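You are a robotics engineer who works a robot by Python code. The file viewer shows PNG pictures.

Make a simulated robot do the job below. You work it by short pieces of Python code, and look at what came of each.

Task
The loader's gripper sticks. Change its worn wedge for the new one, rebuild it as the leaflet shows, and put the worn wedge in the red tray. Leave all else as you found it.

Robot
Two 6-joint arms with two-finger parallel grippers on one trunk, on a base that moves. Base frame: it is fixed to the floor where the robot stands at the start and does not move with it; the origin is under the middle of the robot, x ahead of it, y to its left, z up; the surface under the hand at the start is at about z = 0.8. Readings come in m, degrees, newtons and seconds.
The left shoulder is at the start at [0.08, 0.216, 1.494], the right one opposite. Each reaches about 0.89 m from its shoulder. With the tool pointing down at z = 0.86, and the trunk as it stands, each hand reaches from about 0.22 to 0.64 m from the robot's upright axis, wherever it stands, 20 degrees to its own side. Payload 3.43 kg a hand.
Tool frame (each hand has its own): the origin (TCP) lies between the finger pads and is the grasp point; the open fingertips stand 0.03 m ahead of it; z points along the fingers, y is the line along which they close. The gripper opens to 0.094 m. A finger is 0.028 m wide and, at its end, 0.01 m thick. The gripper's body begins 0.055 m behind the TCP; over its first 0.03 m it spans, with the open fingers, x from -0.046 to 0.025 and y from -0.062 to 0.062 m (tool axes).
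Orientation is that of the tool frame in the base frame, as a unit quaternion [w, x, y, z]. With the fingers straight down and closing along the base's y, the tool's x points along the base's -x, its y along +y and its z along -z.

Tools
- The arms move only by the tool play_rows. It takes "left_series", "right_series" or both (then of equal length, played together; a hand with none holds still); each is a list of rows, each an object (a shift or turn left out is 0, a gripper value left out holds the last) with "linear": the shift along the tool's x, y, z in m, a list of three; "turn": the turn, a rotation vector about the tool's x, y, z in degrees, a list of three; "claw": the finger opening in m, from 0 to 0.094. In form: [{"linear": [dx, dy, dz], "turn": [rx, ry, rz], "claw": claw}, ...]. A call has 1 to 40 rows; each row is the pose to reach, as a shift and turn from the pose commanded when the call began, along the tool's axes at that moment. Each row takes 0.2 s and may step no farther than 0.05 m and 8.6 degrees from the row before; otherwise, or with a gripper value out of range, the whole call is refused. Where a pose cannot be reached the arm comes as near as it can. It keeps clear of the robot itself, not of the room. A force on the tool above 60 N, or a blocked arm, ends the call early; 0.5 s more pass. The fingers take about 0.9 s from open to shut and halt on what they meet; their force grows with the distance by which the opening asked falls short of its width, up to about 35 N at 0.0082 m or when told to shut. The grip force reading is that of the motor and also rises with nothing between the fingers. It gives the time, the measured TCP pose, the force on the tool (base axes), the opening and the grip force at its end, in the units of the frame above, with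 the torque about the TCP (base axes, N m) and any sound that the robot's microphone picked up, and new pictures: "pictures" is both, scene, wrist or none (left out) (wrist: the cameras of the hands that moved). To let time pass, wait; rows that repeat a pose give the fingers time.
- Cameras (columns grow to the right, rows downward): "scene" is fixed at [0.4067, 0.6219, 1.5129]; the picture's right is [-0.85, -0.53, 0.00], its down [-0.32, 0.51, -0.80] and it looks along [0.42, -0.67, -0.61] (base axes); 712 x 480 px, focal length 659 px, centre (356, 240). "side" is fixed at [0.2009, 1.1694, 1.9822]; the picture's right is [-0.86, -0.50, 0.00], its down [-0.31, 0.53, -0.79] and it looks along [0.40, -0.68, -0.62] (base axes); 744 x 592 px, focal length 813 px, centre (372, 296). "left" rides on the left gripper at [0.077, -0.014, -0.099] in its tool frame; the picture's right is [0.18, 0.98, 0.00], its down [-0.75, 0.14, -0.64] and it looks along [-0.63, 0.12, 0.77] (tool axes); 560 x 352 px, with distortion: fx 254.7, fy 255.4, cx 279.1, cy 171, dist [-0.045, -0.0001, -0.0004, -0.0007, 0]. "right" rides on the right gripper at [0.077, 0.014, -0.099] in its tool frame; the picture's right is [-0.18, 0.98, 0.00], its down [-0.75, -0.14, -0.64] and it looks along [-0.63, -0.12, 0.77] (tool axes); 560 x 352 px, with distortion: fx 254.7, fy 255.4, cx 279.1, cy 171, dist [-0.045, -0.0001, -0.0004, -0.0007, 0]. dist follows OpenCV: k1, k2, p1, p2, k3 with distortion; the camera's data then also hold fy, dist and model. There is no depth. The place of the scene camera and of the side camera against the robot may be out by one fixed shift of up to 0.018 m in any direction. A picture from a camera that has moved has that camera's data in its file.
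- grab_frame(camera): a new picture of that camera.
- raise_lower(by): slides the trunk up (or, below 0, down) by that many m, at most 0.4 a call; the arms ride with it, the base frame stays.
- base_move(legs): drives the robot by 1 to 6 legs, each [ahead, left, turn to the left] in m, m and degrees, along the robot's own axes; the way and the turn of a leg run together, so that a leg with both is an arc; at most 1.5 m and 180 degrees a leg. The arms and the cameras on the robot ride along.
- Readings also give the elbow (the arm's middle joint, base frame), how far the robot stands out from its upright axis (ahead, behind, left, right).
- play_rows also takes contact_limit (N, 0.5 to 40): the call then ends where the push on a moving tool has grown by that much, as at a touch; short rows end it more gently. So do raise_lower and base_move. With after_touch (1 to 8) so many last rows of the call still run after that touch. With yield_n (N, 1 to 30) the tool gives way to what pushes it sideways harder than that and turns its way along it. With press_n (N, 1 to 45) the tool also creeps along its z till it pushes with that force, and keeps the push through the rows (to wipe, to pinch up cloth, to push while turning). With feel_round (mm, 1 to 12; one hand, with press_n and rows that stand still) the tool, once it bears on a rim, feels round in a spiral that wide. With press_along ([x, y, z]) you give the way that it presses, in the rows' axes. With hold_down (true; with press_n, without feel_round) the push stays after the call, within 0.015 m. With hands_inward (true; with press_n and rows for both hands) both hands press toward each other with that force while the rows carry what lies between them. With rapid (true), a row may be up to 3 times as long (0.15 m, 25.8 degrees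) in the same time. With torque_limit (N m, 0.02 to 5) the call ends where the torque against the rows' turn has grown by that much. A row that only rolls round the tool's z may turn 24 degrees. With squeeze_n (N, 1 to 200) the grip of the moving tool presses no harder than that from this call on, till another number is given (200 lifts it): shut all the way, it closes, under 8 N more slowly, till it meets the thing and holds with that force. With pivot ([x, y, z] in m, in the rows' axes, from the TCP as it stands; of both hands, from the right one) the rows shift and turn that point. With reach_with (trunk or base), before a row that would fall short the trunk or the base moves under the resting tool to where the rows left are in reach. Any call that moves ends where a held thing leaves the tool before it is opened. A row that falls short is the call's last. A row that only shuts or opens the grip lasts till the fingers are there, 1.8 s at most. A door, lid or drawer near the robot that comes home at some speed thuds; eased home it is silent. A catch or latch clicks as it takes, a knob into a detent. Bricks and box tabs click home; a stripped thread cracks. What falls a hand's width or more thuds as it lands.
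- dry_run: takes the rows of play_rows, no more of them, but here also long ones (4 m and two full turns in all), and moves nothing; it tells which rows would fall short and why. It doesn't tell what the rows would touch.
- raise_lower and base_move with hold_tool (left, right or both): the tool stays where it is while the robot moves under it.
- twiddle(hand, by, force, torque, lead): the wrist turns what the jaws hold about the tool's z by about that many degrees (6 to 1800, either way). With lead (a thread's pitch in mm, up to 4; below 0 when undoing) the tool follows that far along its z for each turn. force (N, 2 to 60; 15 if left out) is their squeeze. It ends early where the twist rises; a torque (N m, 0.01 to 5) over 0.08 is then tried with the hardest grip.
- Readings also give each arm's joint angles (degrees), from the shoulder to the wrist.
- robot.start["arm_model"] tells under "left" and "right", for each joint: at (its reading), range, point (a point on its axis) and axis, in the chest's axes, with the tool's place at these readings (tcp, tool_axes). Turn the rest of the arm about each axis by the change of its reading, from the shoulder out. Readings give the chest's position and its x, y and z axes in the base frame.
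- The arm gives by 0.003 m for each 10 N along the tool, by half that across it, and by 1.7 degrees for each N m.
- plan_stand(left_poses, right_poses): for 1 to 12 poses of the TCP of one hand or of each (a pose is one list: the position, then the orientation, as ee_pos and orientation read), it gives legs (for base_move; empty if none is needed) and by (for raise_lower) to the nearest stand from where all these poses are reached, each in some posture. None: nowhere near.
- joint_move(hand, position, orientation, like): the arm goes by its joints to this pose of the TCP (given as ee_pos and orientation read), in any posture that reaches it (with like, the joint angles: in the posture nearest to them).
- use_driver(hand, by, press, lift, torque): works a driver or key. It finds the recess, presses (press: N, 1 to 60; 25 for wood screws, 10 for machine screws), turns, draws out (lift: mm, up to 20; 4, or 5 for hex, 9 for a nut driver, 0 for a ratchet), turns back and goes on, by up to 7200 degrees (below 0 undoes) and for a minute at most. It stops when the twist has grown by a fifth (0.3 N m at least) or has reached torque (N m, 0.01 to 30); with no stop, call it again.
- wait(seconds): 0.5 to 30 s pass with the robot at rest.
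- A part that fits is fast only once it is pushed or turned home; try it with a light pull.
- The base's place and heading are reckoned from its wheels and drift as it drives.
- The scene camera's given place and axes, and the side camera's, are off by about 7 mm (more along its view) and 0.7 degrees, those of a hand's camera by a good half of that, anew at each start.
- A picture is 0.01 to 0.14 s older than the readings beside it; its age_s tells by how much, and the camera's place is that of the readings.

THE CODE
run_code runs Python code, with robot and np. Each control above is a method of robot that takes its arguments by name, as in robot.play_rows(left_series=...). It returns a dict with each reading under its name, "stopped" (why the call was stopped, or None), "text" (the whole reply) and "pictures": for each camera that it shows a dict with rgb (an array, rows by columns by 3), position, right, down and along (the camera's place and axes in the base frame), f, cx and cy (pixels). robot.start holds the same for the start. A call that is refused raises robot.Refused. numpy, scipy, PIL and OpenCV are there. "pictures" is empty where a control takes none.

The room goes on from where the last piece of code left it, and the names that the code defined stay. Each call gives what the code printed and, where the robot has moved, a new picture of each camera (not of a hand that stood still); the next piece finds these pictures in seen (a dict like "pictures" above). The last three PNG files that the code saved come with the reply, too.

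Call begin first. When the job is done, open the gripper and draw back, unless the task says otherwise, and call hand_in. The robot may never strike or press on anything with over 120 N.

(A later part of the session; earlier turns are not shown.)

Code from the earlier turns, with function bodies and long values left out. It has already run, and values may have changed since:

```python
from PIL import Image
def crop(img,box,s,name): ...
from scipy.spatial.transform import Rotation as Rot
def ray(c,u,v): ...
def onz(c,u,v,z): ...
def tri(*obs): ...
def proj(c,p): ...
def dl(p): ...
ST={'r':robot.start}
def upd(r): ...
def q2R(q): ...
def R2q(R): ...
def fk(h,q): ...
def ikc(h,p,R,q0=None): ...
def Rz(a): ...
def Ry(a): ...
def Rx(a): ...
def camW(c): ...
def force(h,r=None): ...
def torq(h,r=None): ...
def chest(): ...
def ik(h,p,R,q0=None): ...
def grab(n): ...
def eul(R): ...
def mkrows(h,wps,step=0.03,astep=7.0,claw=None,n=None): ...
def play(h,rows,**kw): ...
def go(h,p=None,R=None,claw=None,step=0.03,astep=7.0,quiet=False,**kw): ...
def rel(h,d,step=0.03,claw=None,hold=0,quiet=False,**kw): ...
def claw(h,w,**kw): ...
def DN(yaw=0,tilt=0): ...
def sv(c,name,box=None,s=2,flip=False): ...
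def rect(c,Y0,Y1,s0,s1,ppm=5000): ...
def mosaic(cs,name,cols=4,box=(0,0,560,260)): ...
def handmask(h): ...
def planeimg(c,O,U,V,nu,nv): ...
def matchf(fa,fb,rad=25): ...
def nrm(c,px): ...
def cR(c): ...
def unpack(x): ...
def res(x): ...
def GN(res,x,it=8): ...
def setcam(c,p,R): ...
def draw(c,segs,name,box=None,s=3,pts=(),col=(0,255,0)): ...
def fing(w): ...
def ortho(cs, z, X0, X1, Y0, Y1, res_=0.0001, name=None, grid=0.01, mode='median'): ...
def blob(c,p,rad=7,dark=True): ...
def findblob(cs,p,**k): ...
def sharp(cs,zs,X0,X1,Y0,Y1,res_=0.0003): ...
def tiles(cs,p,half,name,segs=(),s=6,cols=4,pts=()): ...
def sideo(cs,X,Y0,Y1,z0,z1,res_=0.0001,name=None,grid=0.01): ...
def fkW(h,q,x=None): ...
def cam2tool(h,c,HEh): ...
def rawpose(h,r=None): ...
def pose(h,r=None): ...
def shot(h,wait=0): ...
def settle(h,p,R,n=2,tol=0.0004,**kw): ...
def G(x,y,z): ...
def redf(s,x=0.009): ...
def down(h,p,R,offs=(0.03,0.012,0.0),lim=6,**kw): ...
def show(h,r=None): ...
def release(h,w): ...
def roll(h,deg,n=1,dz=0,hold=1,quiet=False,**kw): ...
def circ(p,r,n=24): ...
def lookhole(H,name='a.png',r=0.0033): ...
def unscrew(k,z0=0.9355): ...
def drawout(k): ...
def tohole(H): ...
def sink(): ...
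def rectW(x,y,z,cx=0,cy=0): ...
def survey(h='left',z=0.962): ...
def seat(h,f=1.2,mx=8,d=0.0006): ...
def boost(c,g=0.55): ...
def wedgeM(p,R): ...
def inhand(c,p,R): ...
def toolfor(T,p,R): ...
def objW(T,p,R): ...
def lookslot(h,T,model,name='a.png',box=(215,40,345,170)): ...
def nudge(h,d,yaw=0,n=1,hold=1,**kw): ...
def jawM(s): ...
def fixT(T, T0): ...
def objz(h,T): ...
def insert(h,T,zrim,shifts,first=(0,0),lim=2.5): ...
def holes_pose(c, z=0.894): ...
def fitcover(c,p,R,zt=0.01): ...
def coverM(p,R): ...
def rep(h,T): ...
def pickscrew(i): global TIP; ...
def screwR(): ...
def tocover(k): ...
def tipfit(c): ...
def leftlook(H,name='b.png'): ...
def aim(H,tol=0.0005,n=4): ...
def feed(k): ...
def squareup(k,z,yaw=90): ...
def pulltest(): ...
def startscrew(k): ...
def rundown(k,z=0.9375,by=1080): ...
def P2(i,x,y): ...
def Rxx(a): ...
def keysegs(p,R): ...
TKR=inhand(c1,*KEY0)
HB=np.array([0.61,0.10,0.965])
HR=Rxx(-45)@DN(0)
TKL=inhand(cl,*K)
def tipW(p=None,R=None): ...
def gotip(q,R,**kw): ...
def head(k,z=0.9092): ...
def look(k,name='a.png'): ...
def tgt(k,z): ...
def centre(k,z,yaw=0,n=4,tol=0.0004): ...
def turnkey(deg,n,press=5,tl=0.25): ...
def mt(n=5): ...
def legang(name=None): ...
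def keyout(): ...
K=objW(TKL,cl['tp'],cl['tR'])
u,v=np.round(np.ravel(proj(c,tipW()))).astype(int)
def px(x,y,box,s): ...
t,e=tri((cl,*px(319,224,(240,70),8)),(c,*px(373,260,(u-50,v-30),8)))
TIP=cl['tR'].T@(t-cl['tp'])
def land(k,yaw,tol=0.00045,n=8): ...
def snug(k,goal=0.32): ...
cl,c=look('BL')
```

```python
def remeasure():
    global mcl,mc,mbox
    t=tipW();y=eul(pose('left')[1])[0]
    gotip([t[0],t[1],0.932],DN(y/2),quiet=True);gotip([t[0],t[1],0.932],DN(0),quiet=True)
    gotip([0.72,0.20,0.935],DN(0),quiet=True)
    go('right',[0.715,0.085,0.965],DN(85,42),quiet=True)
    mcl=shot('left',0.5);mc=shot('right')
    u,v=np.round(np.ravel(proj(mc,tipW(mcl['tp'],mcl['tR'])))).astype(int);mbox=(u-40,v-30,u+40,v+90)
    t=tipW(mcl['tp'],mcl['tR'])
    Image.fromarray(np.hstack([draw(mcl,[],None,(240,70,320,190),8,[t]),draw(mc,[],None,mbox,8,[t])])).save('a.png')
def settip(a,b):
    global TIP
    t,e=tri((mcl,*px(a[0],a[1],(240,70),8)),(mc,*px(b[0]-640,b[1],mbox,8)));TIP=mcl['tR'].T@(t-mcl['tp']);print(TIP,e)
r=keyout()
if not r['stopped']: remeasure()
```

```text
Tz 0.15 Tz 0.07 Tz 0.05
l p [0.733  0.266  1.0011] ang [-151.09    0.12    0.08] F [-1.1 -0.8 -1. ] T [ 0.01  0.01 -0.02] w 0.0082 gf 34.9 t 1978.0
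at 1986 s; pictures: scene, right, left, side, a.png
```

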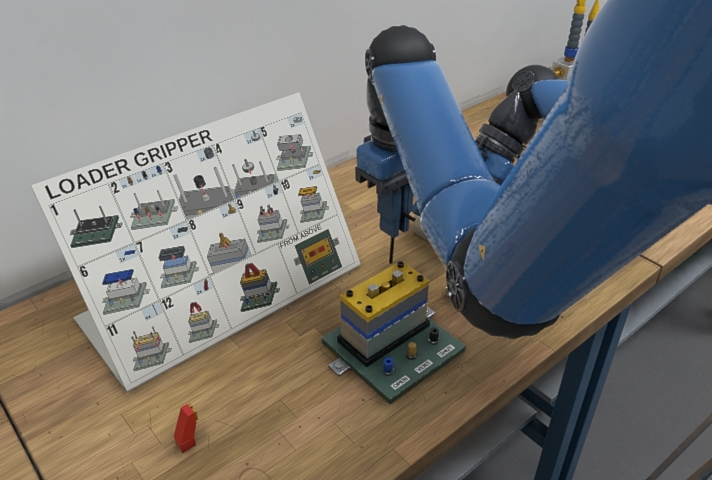

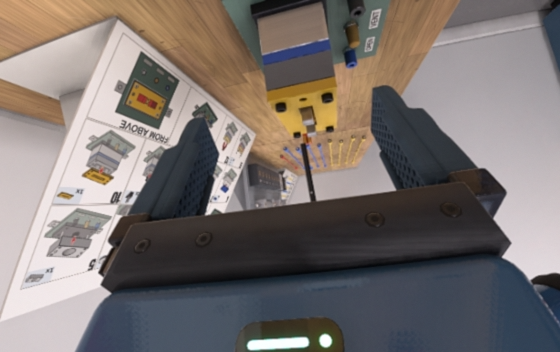

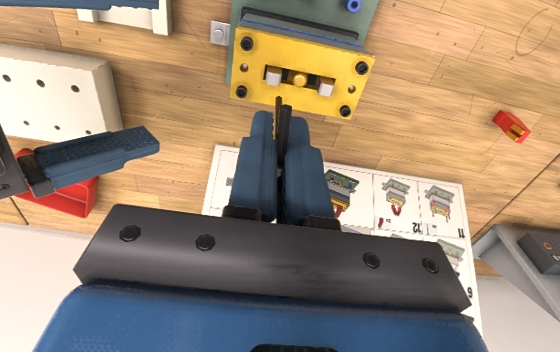

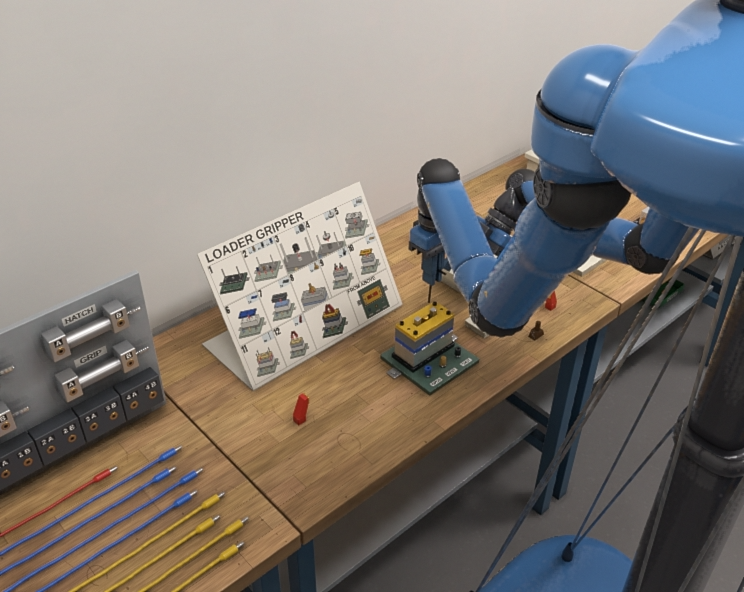

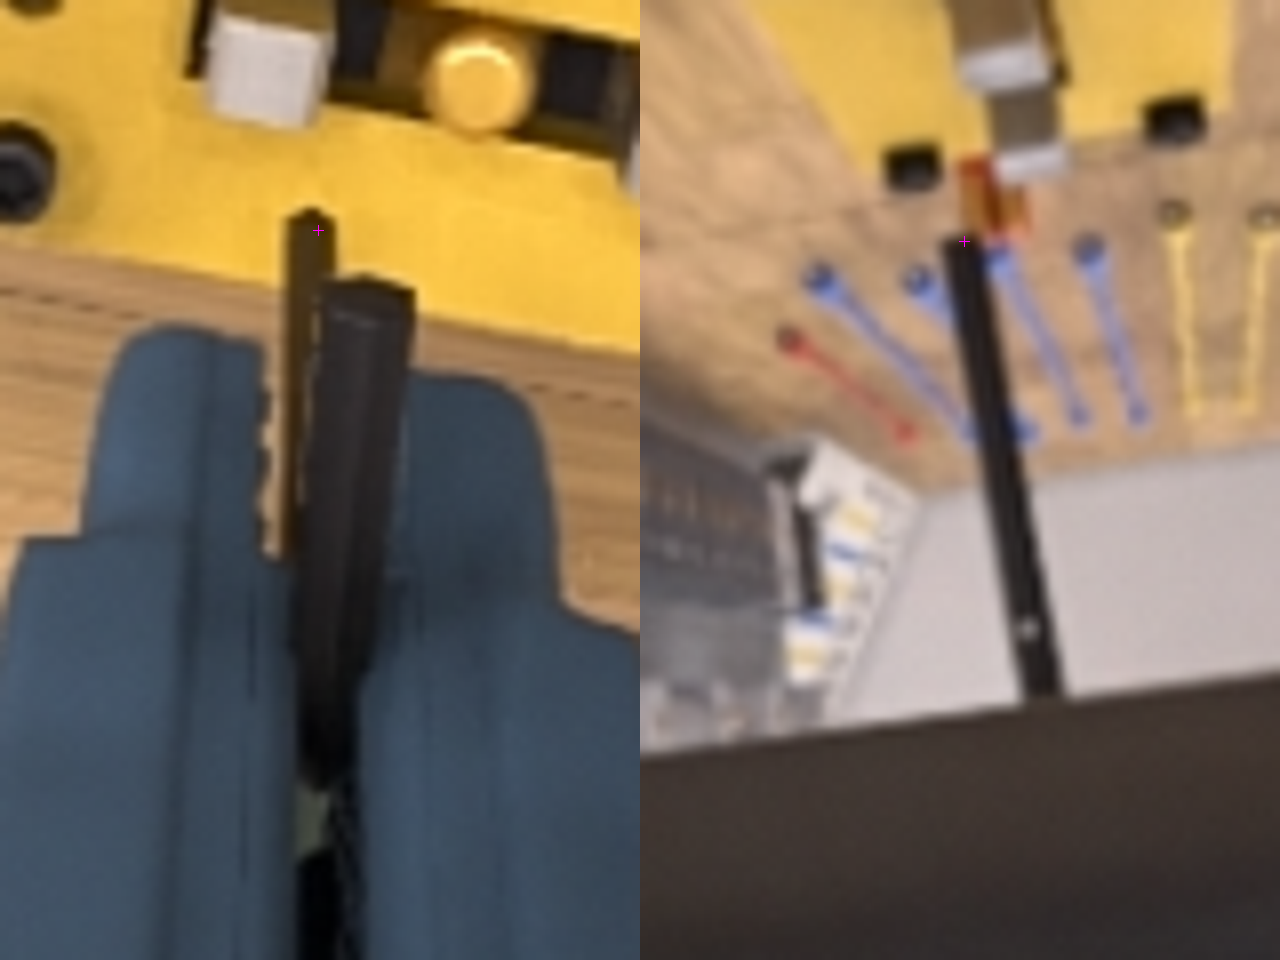

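```python
settip((310,230),(961,240))
gotip(tgt('FL',0.930),DN(40),quiet=True)
go('right',[0.695,0.105,0.945],DN(92,38),quiet=True)
if land('FL',40):
    look('FL','b.png');ok=snug('FL');print(ok)
cl,c=look('FL')
```

```text
[-0.0031  0.0015  0.0874] [0.0, 0.0]
 e [ 0.2 -0.2 -0.4]
tip [0.6923 0.2631 0.9094]
yaw 25 tip [0.6924 0.2632 0.9072] Tz 0.01 mean 0.01 F [-1.5 -0.3 -0.6] w 0.0082  
yaw 10 tip [0.6915 0.2633 0.9062] Tz 0.07 mean 0.07 F [0.1 0.3 3.8] w 0.0082  
yaw -5 tip [0.6921 0.2626 0.9069] Tz 0.10 mean 0.10 F [-0.6 -0.6  2.2] w 0.0083  
yaw -20 tip [0.6925 0.2631 0.907 ] Tz 0.11 mean 0.11 F [ 0.9 -0.2  4.5] w 0.0083  
yaw -34 tip [0.6917 0.2641 0.9063] Tz 0.16 mean 0.16 F [ 1.6 -1.   3.8] w 0.0083  
yaw -50 tip [0.6923 0.264  0.9064] Tz 0.17 mean 0.17 F [ 0.5 -1.2  3.2] w 0.0083  
yaw -65 tip [0.6925 0.2637 0.9062] Tz 0.19 mean 0.19 F [ 0.8 -1.8  5.3] w 0.0083  
yaw -80 tip [0.6925 0.2635 0.9063] Tz 0.21 mean 0.21 F [ 2.  -0.8  2.6] w 0.0084  
yaw -95 tip [0.6926 0.2632 0.9065] Tz 0.32 mean 0.22 F [ 0.4 -1.4  3.3] w 0.0084  
yaw -105 tip [0.6932 0.2626 0.9064] Tz 0.35 mean 0.31 F [-0.8 -1.2 -0.2] w 0.0087 stopped in row 6 (left hand): the torque grew by the amount asked; the commanded pose is now the measured one 
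yaw -120 tip [0.6939 0.263  0.9059] Tz 0.41 mean 0.38 F [-1.  -2.   3.3] w 0.0103  
True
tip [0.6936 0.2629 0.9059]
at 2015 s; pictures: scene, right, left, side, b.png, a.png
```

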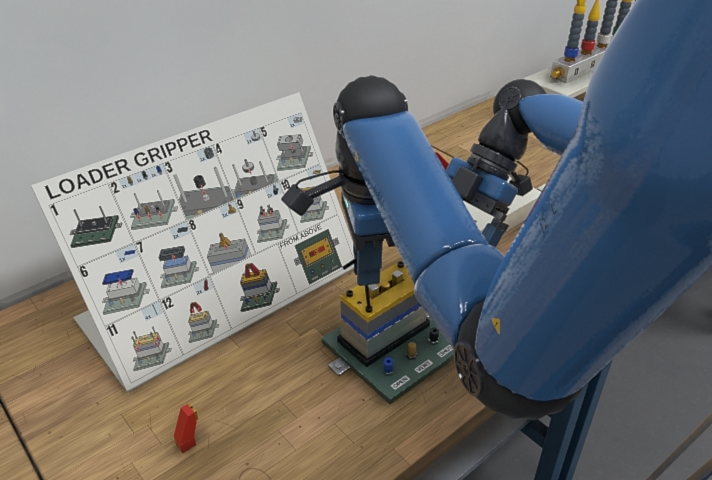

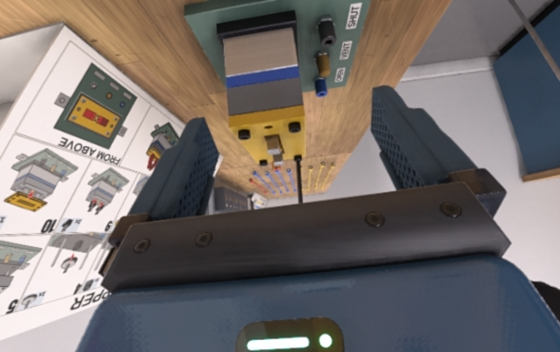

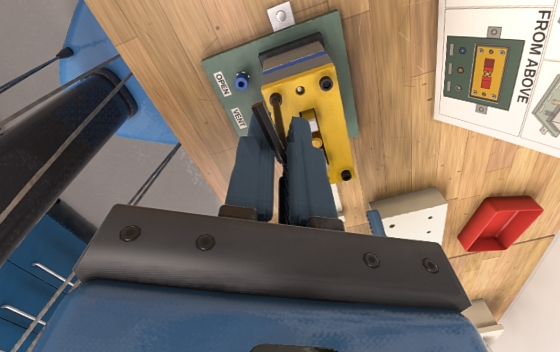

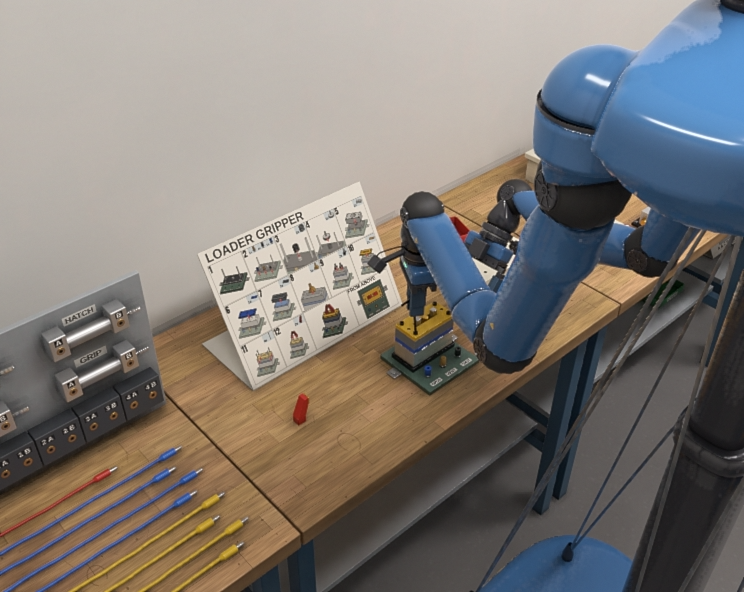

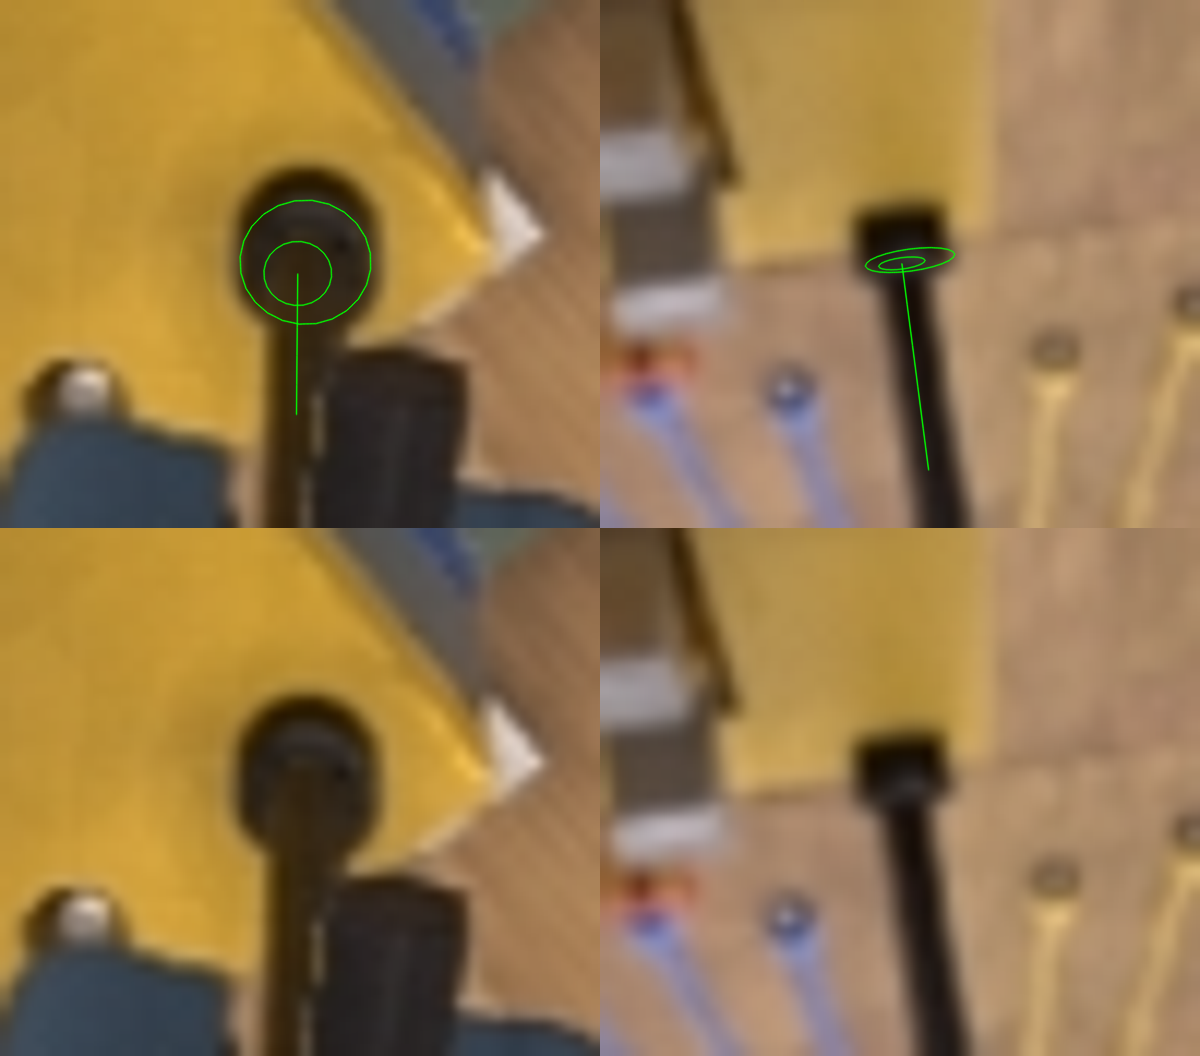

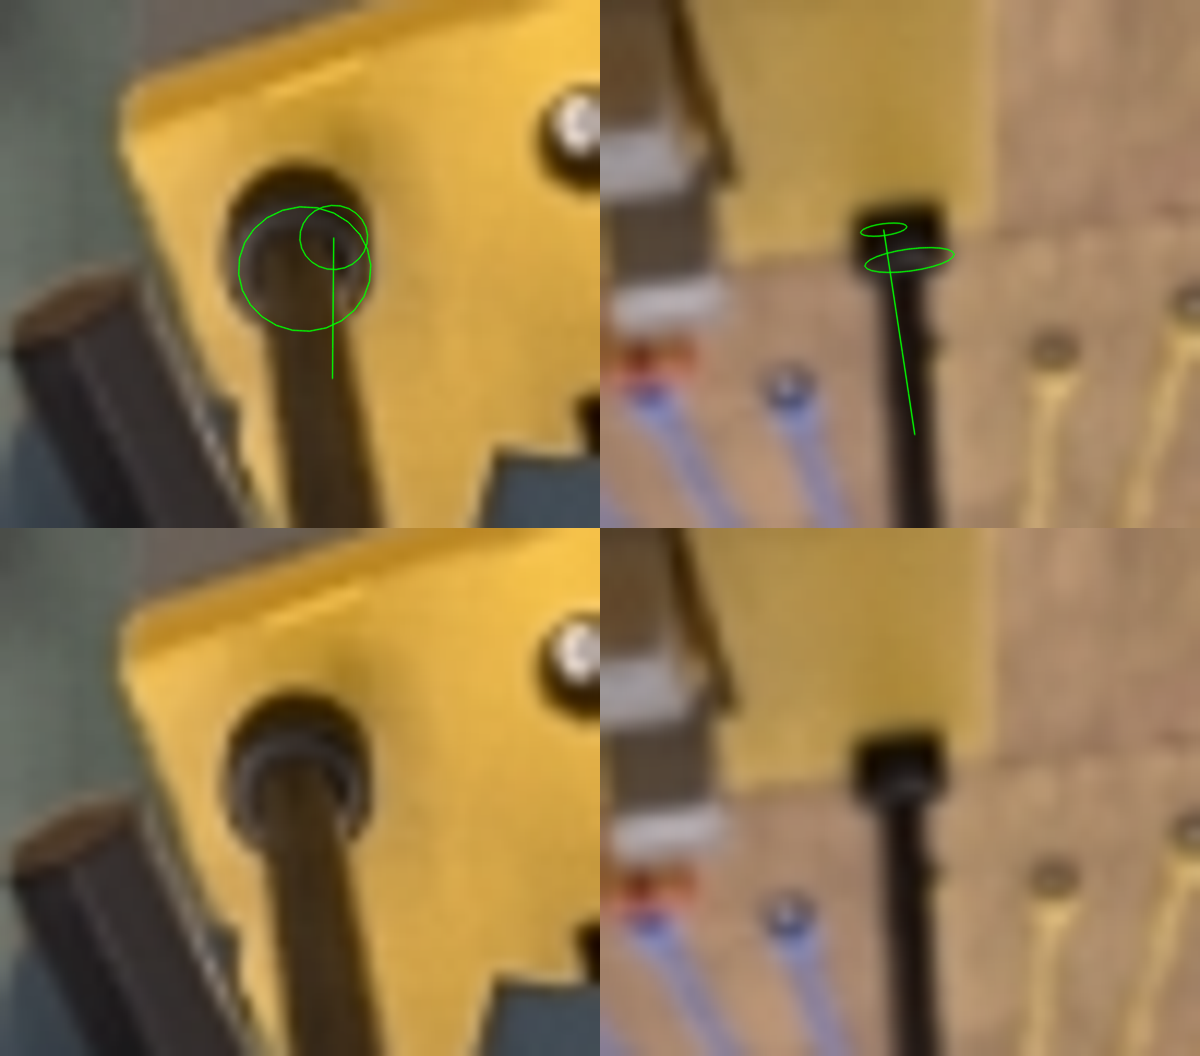

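```python
def unwind():
    for i in range(12):
        r=play('left',[{'turn':[0,0,-1.5]},{'turn':[0,0,-3]},{'turn':[0,0,-3]}],pivot=[float(x) for x in TIP]);t=torq('left')[2];w=ST['r']['left_gripper_width']
        print(' Tz %.2f w %.4f'%(t,w),end='')
        if t<-0.05 or (w<0.0082 and t<0.04): break
    print()
unwind();show('left')
legang('b.png')
r=rel('left',[0,0,0.008],step=0.002,hold=1,contact_limit=14)
if not r['stopped']:
    rel('left',[0,0,0.018],quiet=True);remeasure()
```

```text
Tz 0.37 w 0.0100 Tz 0.20 w 0.0095 Tz 0.20 w 0.0091 Tz 0.10 w 0.0087 Tz 0.09 w 0.0089 Tz 0.03 w 0.0086 Tz -0.02 w 0.0086 Tz 0.00 w 0.0086 Tz 0.01 w 0.0086 Tz -0.01 w 0.0085 Tz -0.05 w 0.0085 Tz -0.01 w 0.0085
l p [0.6899 0.2674 0.9931] ang [-84.14   0.9    0.08] F [-0.7  1.2  3.1] T [ 0.08  0.05 -0.01] w 0.0085 gf 35.2 t 2024.8  
l p [0.6896 0.2672 0.9998] ang [-84.08   0.93  -0.09] F [ 0.   0.2 -0.1] T [-0.02  0.02  0.01] w 0.0085 gf 35.4 t 2026.0
at 2033 s; pictures: scene, right, left, side, b.png, a.png
```

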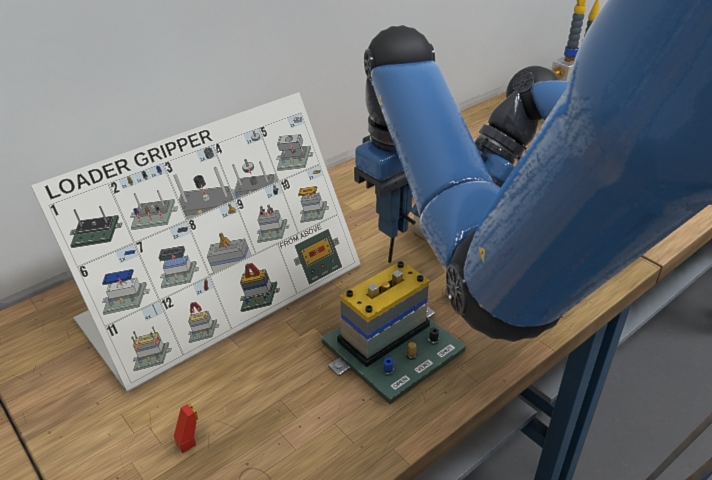

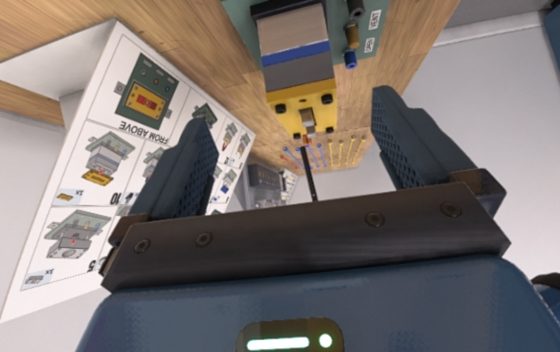

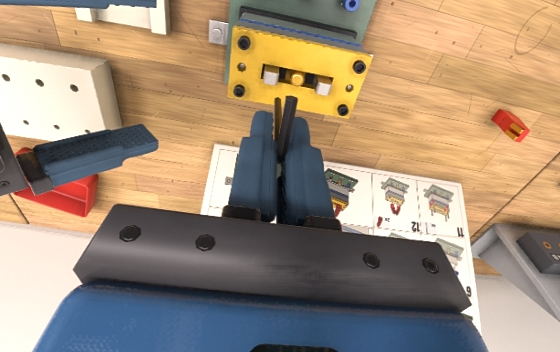

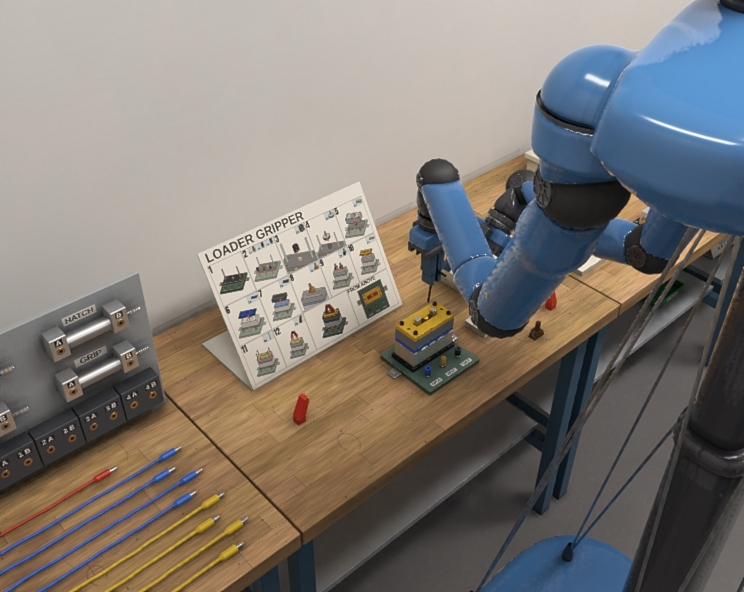

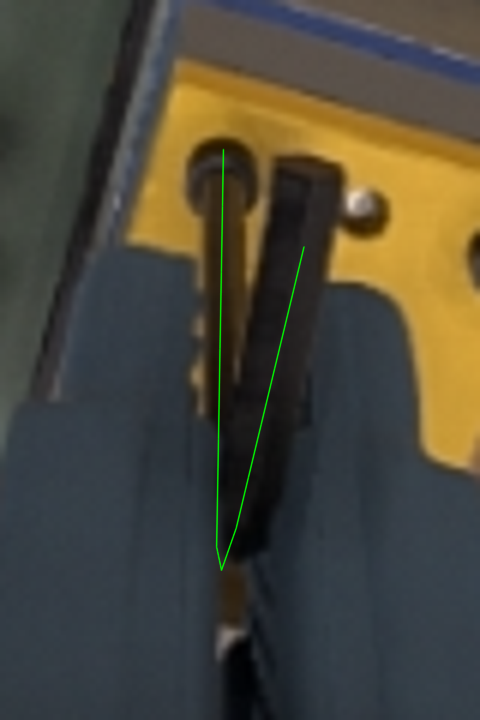

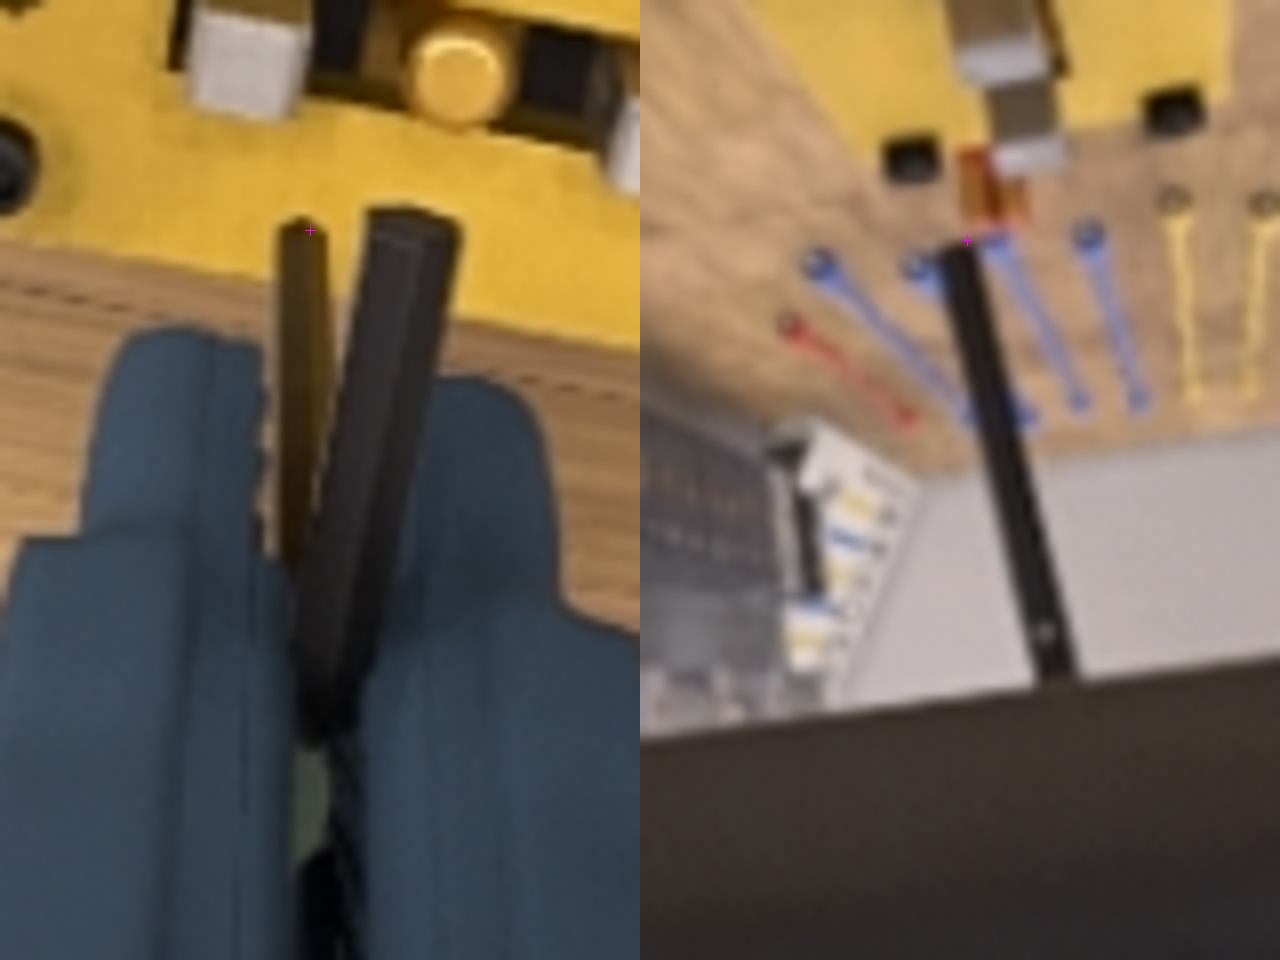

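```python
from scipy.optimize import least_squares
def fitkey(obs,hp,hR,T0):
    def T(x): return (T0[0]+x[:3],Rot.from_rotvec(x[3:]).as_matrix()@T0[1])
    def f(x):
        p,R=objW(T(x),hp,hR);e=[]
        for c,q,uv in obs: e+=list(np.ravel(proj(c,p+R@np.array(q)))-uv)
        t=T(x);e+=[t[0][1]/0.001,t[1][1,0]/0.03]
        return np.array(e+list(x[:3]/0.01)+list(x[3:]/0.2))
    s=least_squares(f,np.zeros(6),x_scale=[1e-3]*3+[1e-2]*3);print(s.fun.round(2));return T(s.x)
Lp=lambda x,y: np.array(px(x,y,(240,70),8));Rp=lambda x,y: np.array(px(x-640,y,mbox,8))
obs=[(mcl,[0,0,0.0925],Lp(304,238)),(mcl,[0.0335,0,0],Lp(413,238)),(mc,[0,0,0.0925],Rp(957,250)),(mc,[0,-0.002,0.0452],Rp(1045,632))]
TKL2=fitkey(obs,mcl['tp'],mcl['tR'],TKL);print(TKL2[0],np.degrees(Rot.from_matrix(TKL2[1]).as_rotvec()))
K=objW(TKL2,mcl['tp'],mcl['tR'])
Image.fromarray(np.hstack([draw(mcl,keysegs(*K),None,(240,70,320,190),8),draw(mc,keysegs(*K),None,mbox,8)])).save('a.png')
```

```text
[-0.03  0.34  0.09  0.04  0.32 -0.43  0.02  0.13 -0.23 -0.22  0.42 -0.01 -0.11 -0.07 -0.42 -0.04]
[ 0.0036 -0.0002 -0.0055] [-0.752  -4.7084 -0.4053]
at 2033 s; pictures: a.png
```

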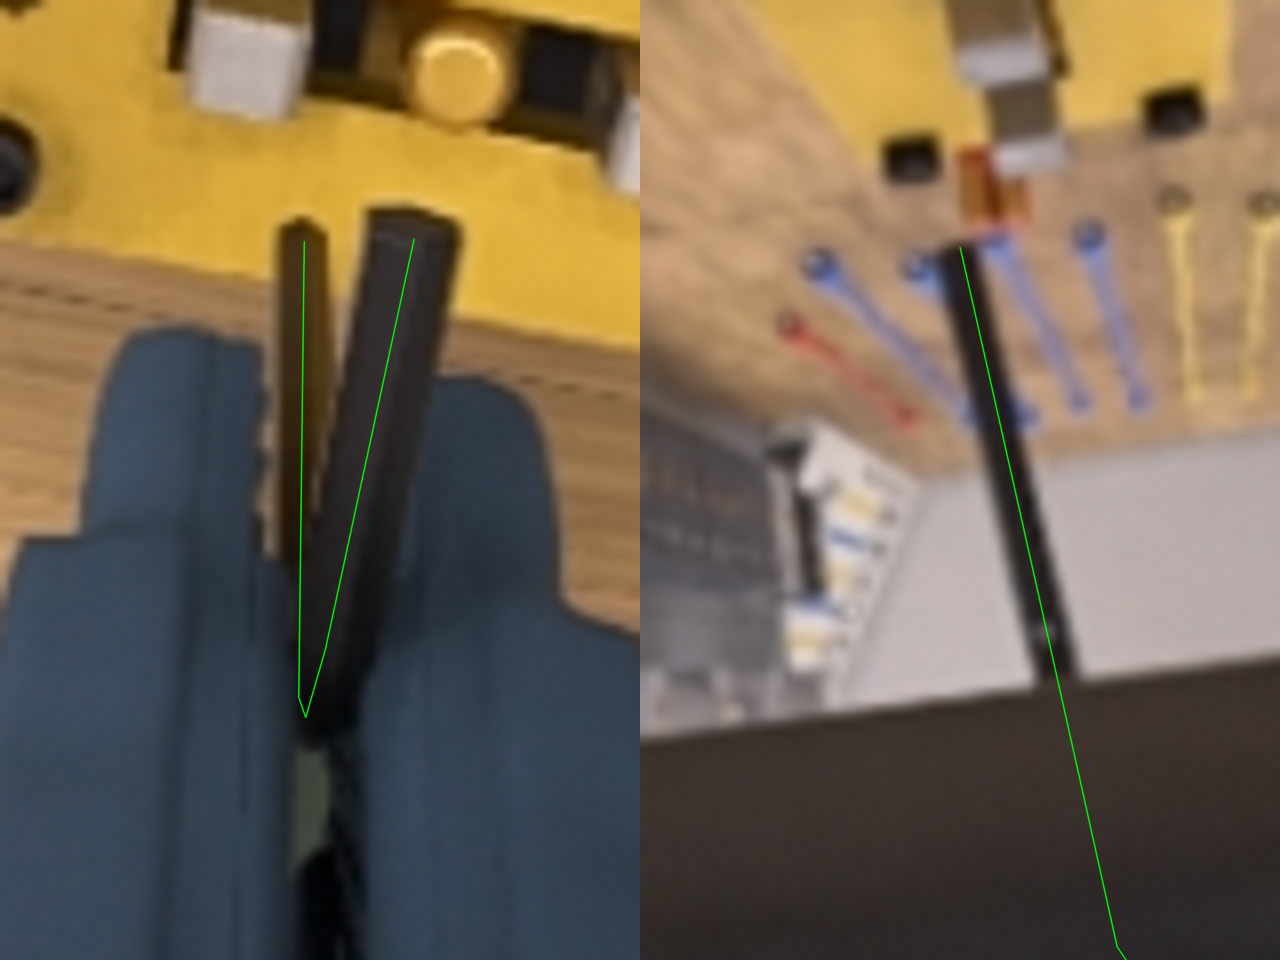

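```python
TKL=TKL2
def right_to_pre():
    go('right',[0.67,-0.03,1.0],DN(80,15),quiet=True)
    go('right',[0.64,-0.05,1.0],DN(0),claw=0.02,quiet=True)
    go('right',[0.62,-0.05,1.0],DN(-90),quiet=True)
    pr,Rr=toolfor(TKR,HB,HR);go('right',pr-Rr[:,2]*0.07,Rr)
def left_present():
    go('left',[0.64,0.18,1.025],DN(0),quiet=True)
    pl,Rl=toolfor(TKL,HB,HR);go('left',pl,Rl)
TKR_orig=TKR
TKR=(np.array([0.0555,0,0.021]),np.array([[0,0,-1.],[-1,0,0],[0,1,0]]))
right_to_pre();left_present()
K=objW(TKL,*pose('left'));pr,Rr=toolfor(TKR,*K)
go('right',pr-Rr[:,2]*0.025,Rr,contact_limit=3)
cl=shot('left',0.5);c=shot('right');K=objW(TKL,cl['tp'],cl['tR'])
draw(cl,keysegs(*K),'a.png',(140,20,420,220),4)
draw(c,keysegs(*K),'b.png',(140,0,420,200),4)
```

```text
r p [ 0.6102 -0.003   0.9905] ang [-89.72  -0.09  44.92] F [0.  0.9 0.2] T [ 0.03 -0.    0.02] w 0.0198 gf 0.0 t 2041.8  
l p [0.613  0.0956 0.9607] ang [ -2.64  -5.02 -45.45] F [-0.1  0.6  0. ] T [ 0.01 -0.02 -0.02] w 0.0085 gf 34.9 t 2044.8  
r p [0.6095 0.0282 0.9571] ang [-90.34  -0.04  45.07] F [-0.5 -1.2 -0.3] T [-0.04 -0.01  0.01] w 0.0198 gf 0.0 t 2046.9
at 2047 s; pictures: scene, right, left, side, a.png, b.png
```

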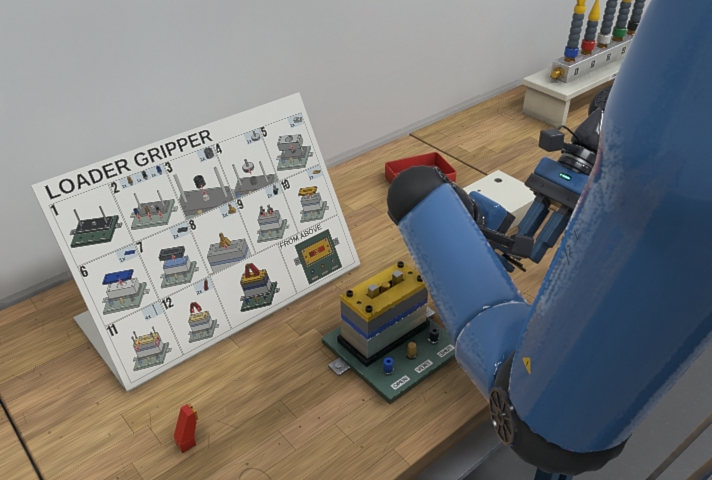

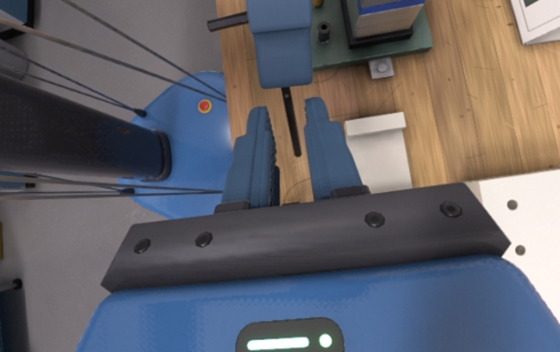

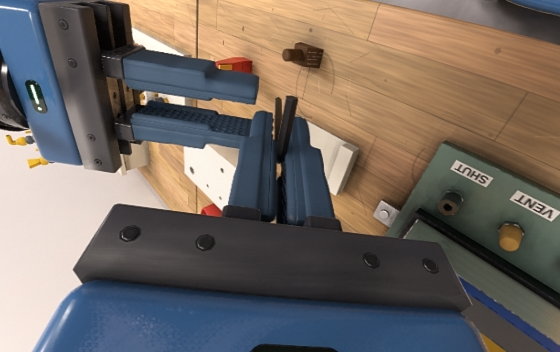

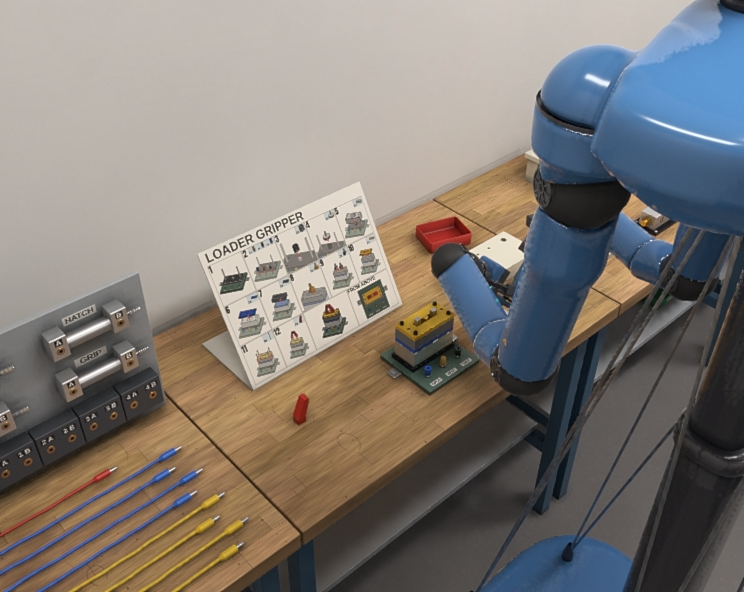

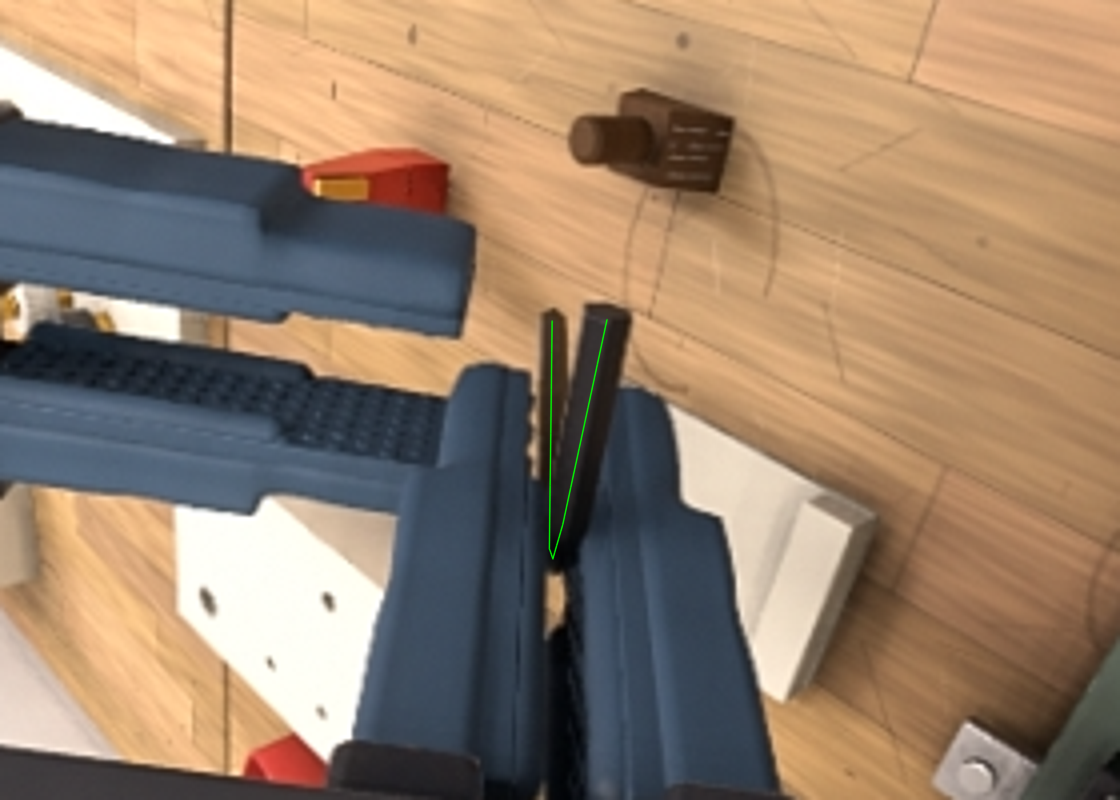

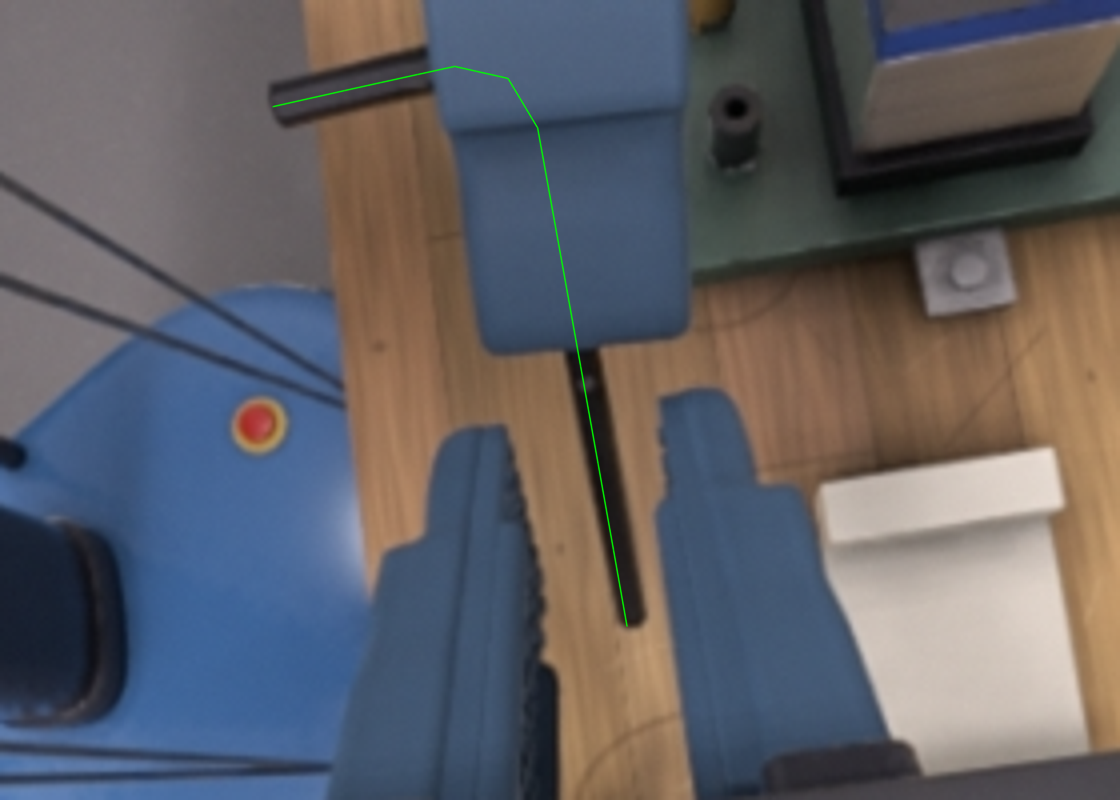

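```python
pr,Rr=toolfor(TKR,*K)
r=go('right',pr,Rr,contact_limit=3)
assert not r['stopped']
claw('right',0.0,squeeze_n=200);show('left')
assert 0.0035<ST['r']['right_gripper_width']<0.0055 and ST['r']['right_gripper_force']>25
release('left',0.022)
c=shot('right',0.5);cl=shot('left');K=objW(TKR,c['tp'],c['tR'])
p,R=pose('left');go('left',p-R[:,2]*0.04,R,quiet=True)
c=shot('right',0.5);cl=shot('left');K=objW(TKR,c['tp'],c['tR'])
draw(cl,keysegs(*K),'a.png',(140,20,420,220),4)
draw(c,keysegs(*K),'b.png',(140,0,420,200),4)
```

```text
r p [0.6087 0.0451 0.9402] ang [-90.4   -0.04  45.12] F [ 0.6 -0.3  0.1] T [-0.02 -0.02  0.  ] w 0.0198 gf 0.1 t 2048.9  
r p [0.6089 0.0451 0.9401] ang [-90.53   0.62  45.15] F [ 1.3  0.2 -0.3] T [-0.04  0.02 -0.04] w 0.0046 gf 34.7 t 2049.9  
l p [0.6131 0.095  0.961 ] ang [ -2.85  -5.1  -45.38] F [-1.4  0.3  1. ] T [-0.01 -0.01 -0.01] w 0.0085 gf 34.6 t 2049.9  
l p [0.6135 0.0953 0.9607] ang [ -2.79  -5.05 -45.44] F [-0.6  0.   0.1] T [-0.01 -0.01  0.  ] w 0.0223 gf 0.1 t 2051.0
at 2053 s; pictures: scene, right, left, side, a.png, b.png
```

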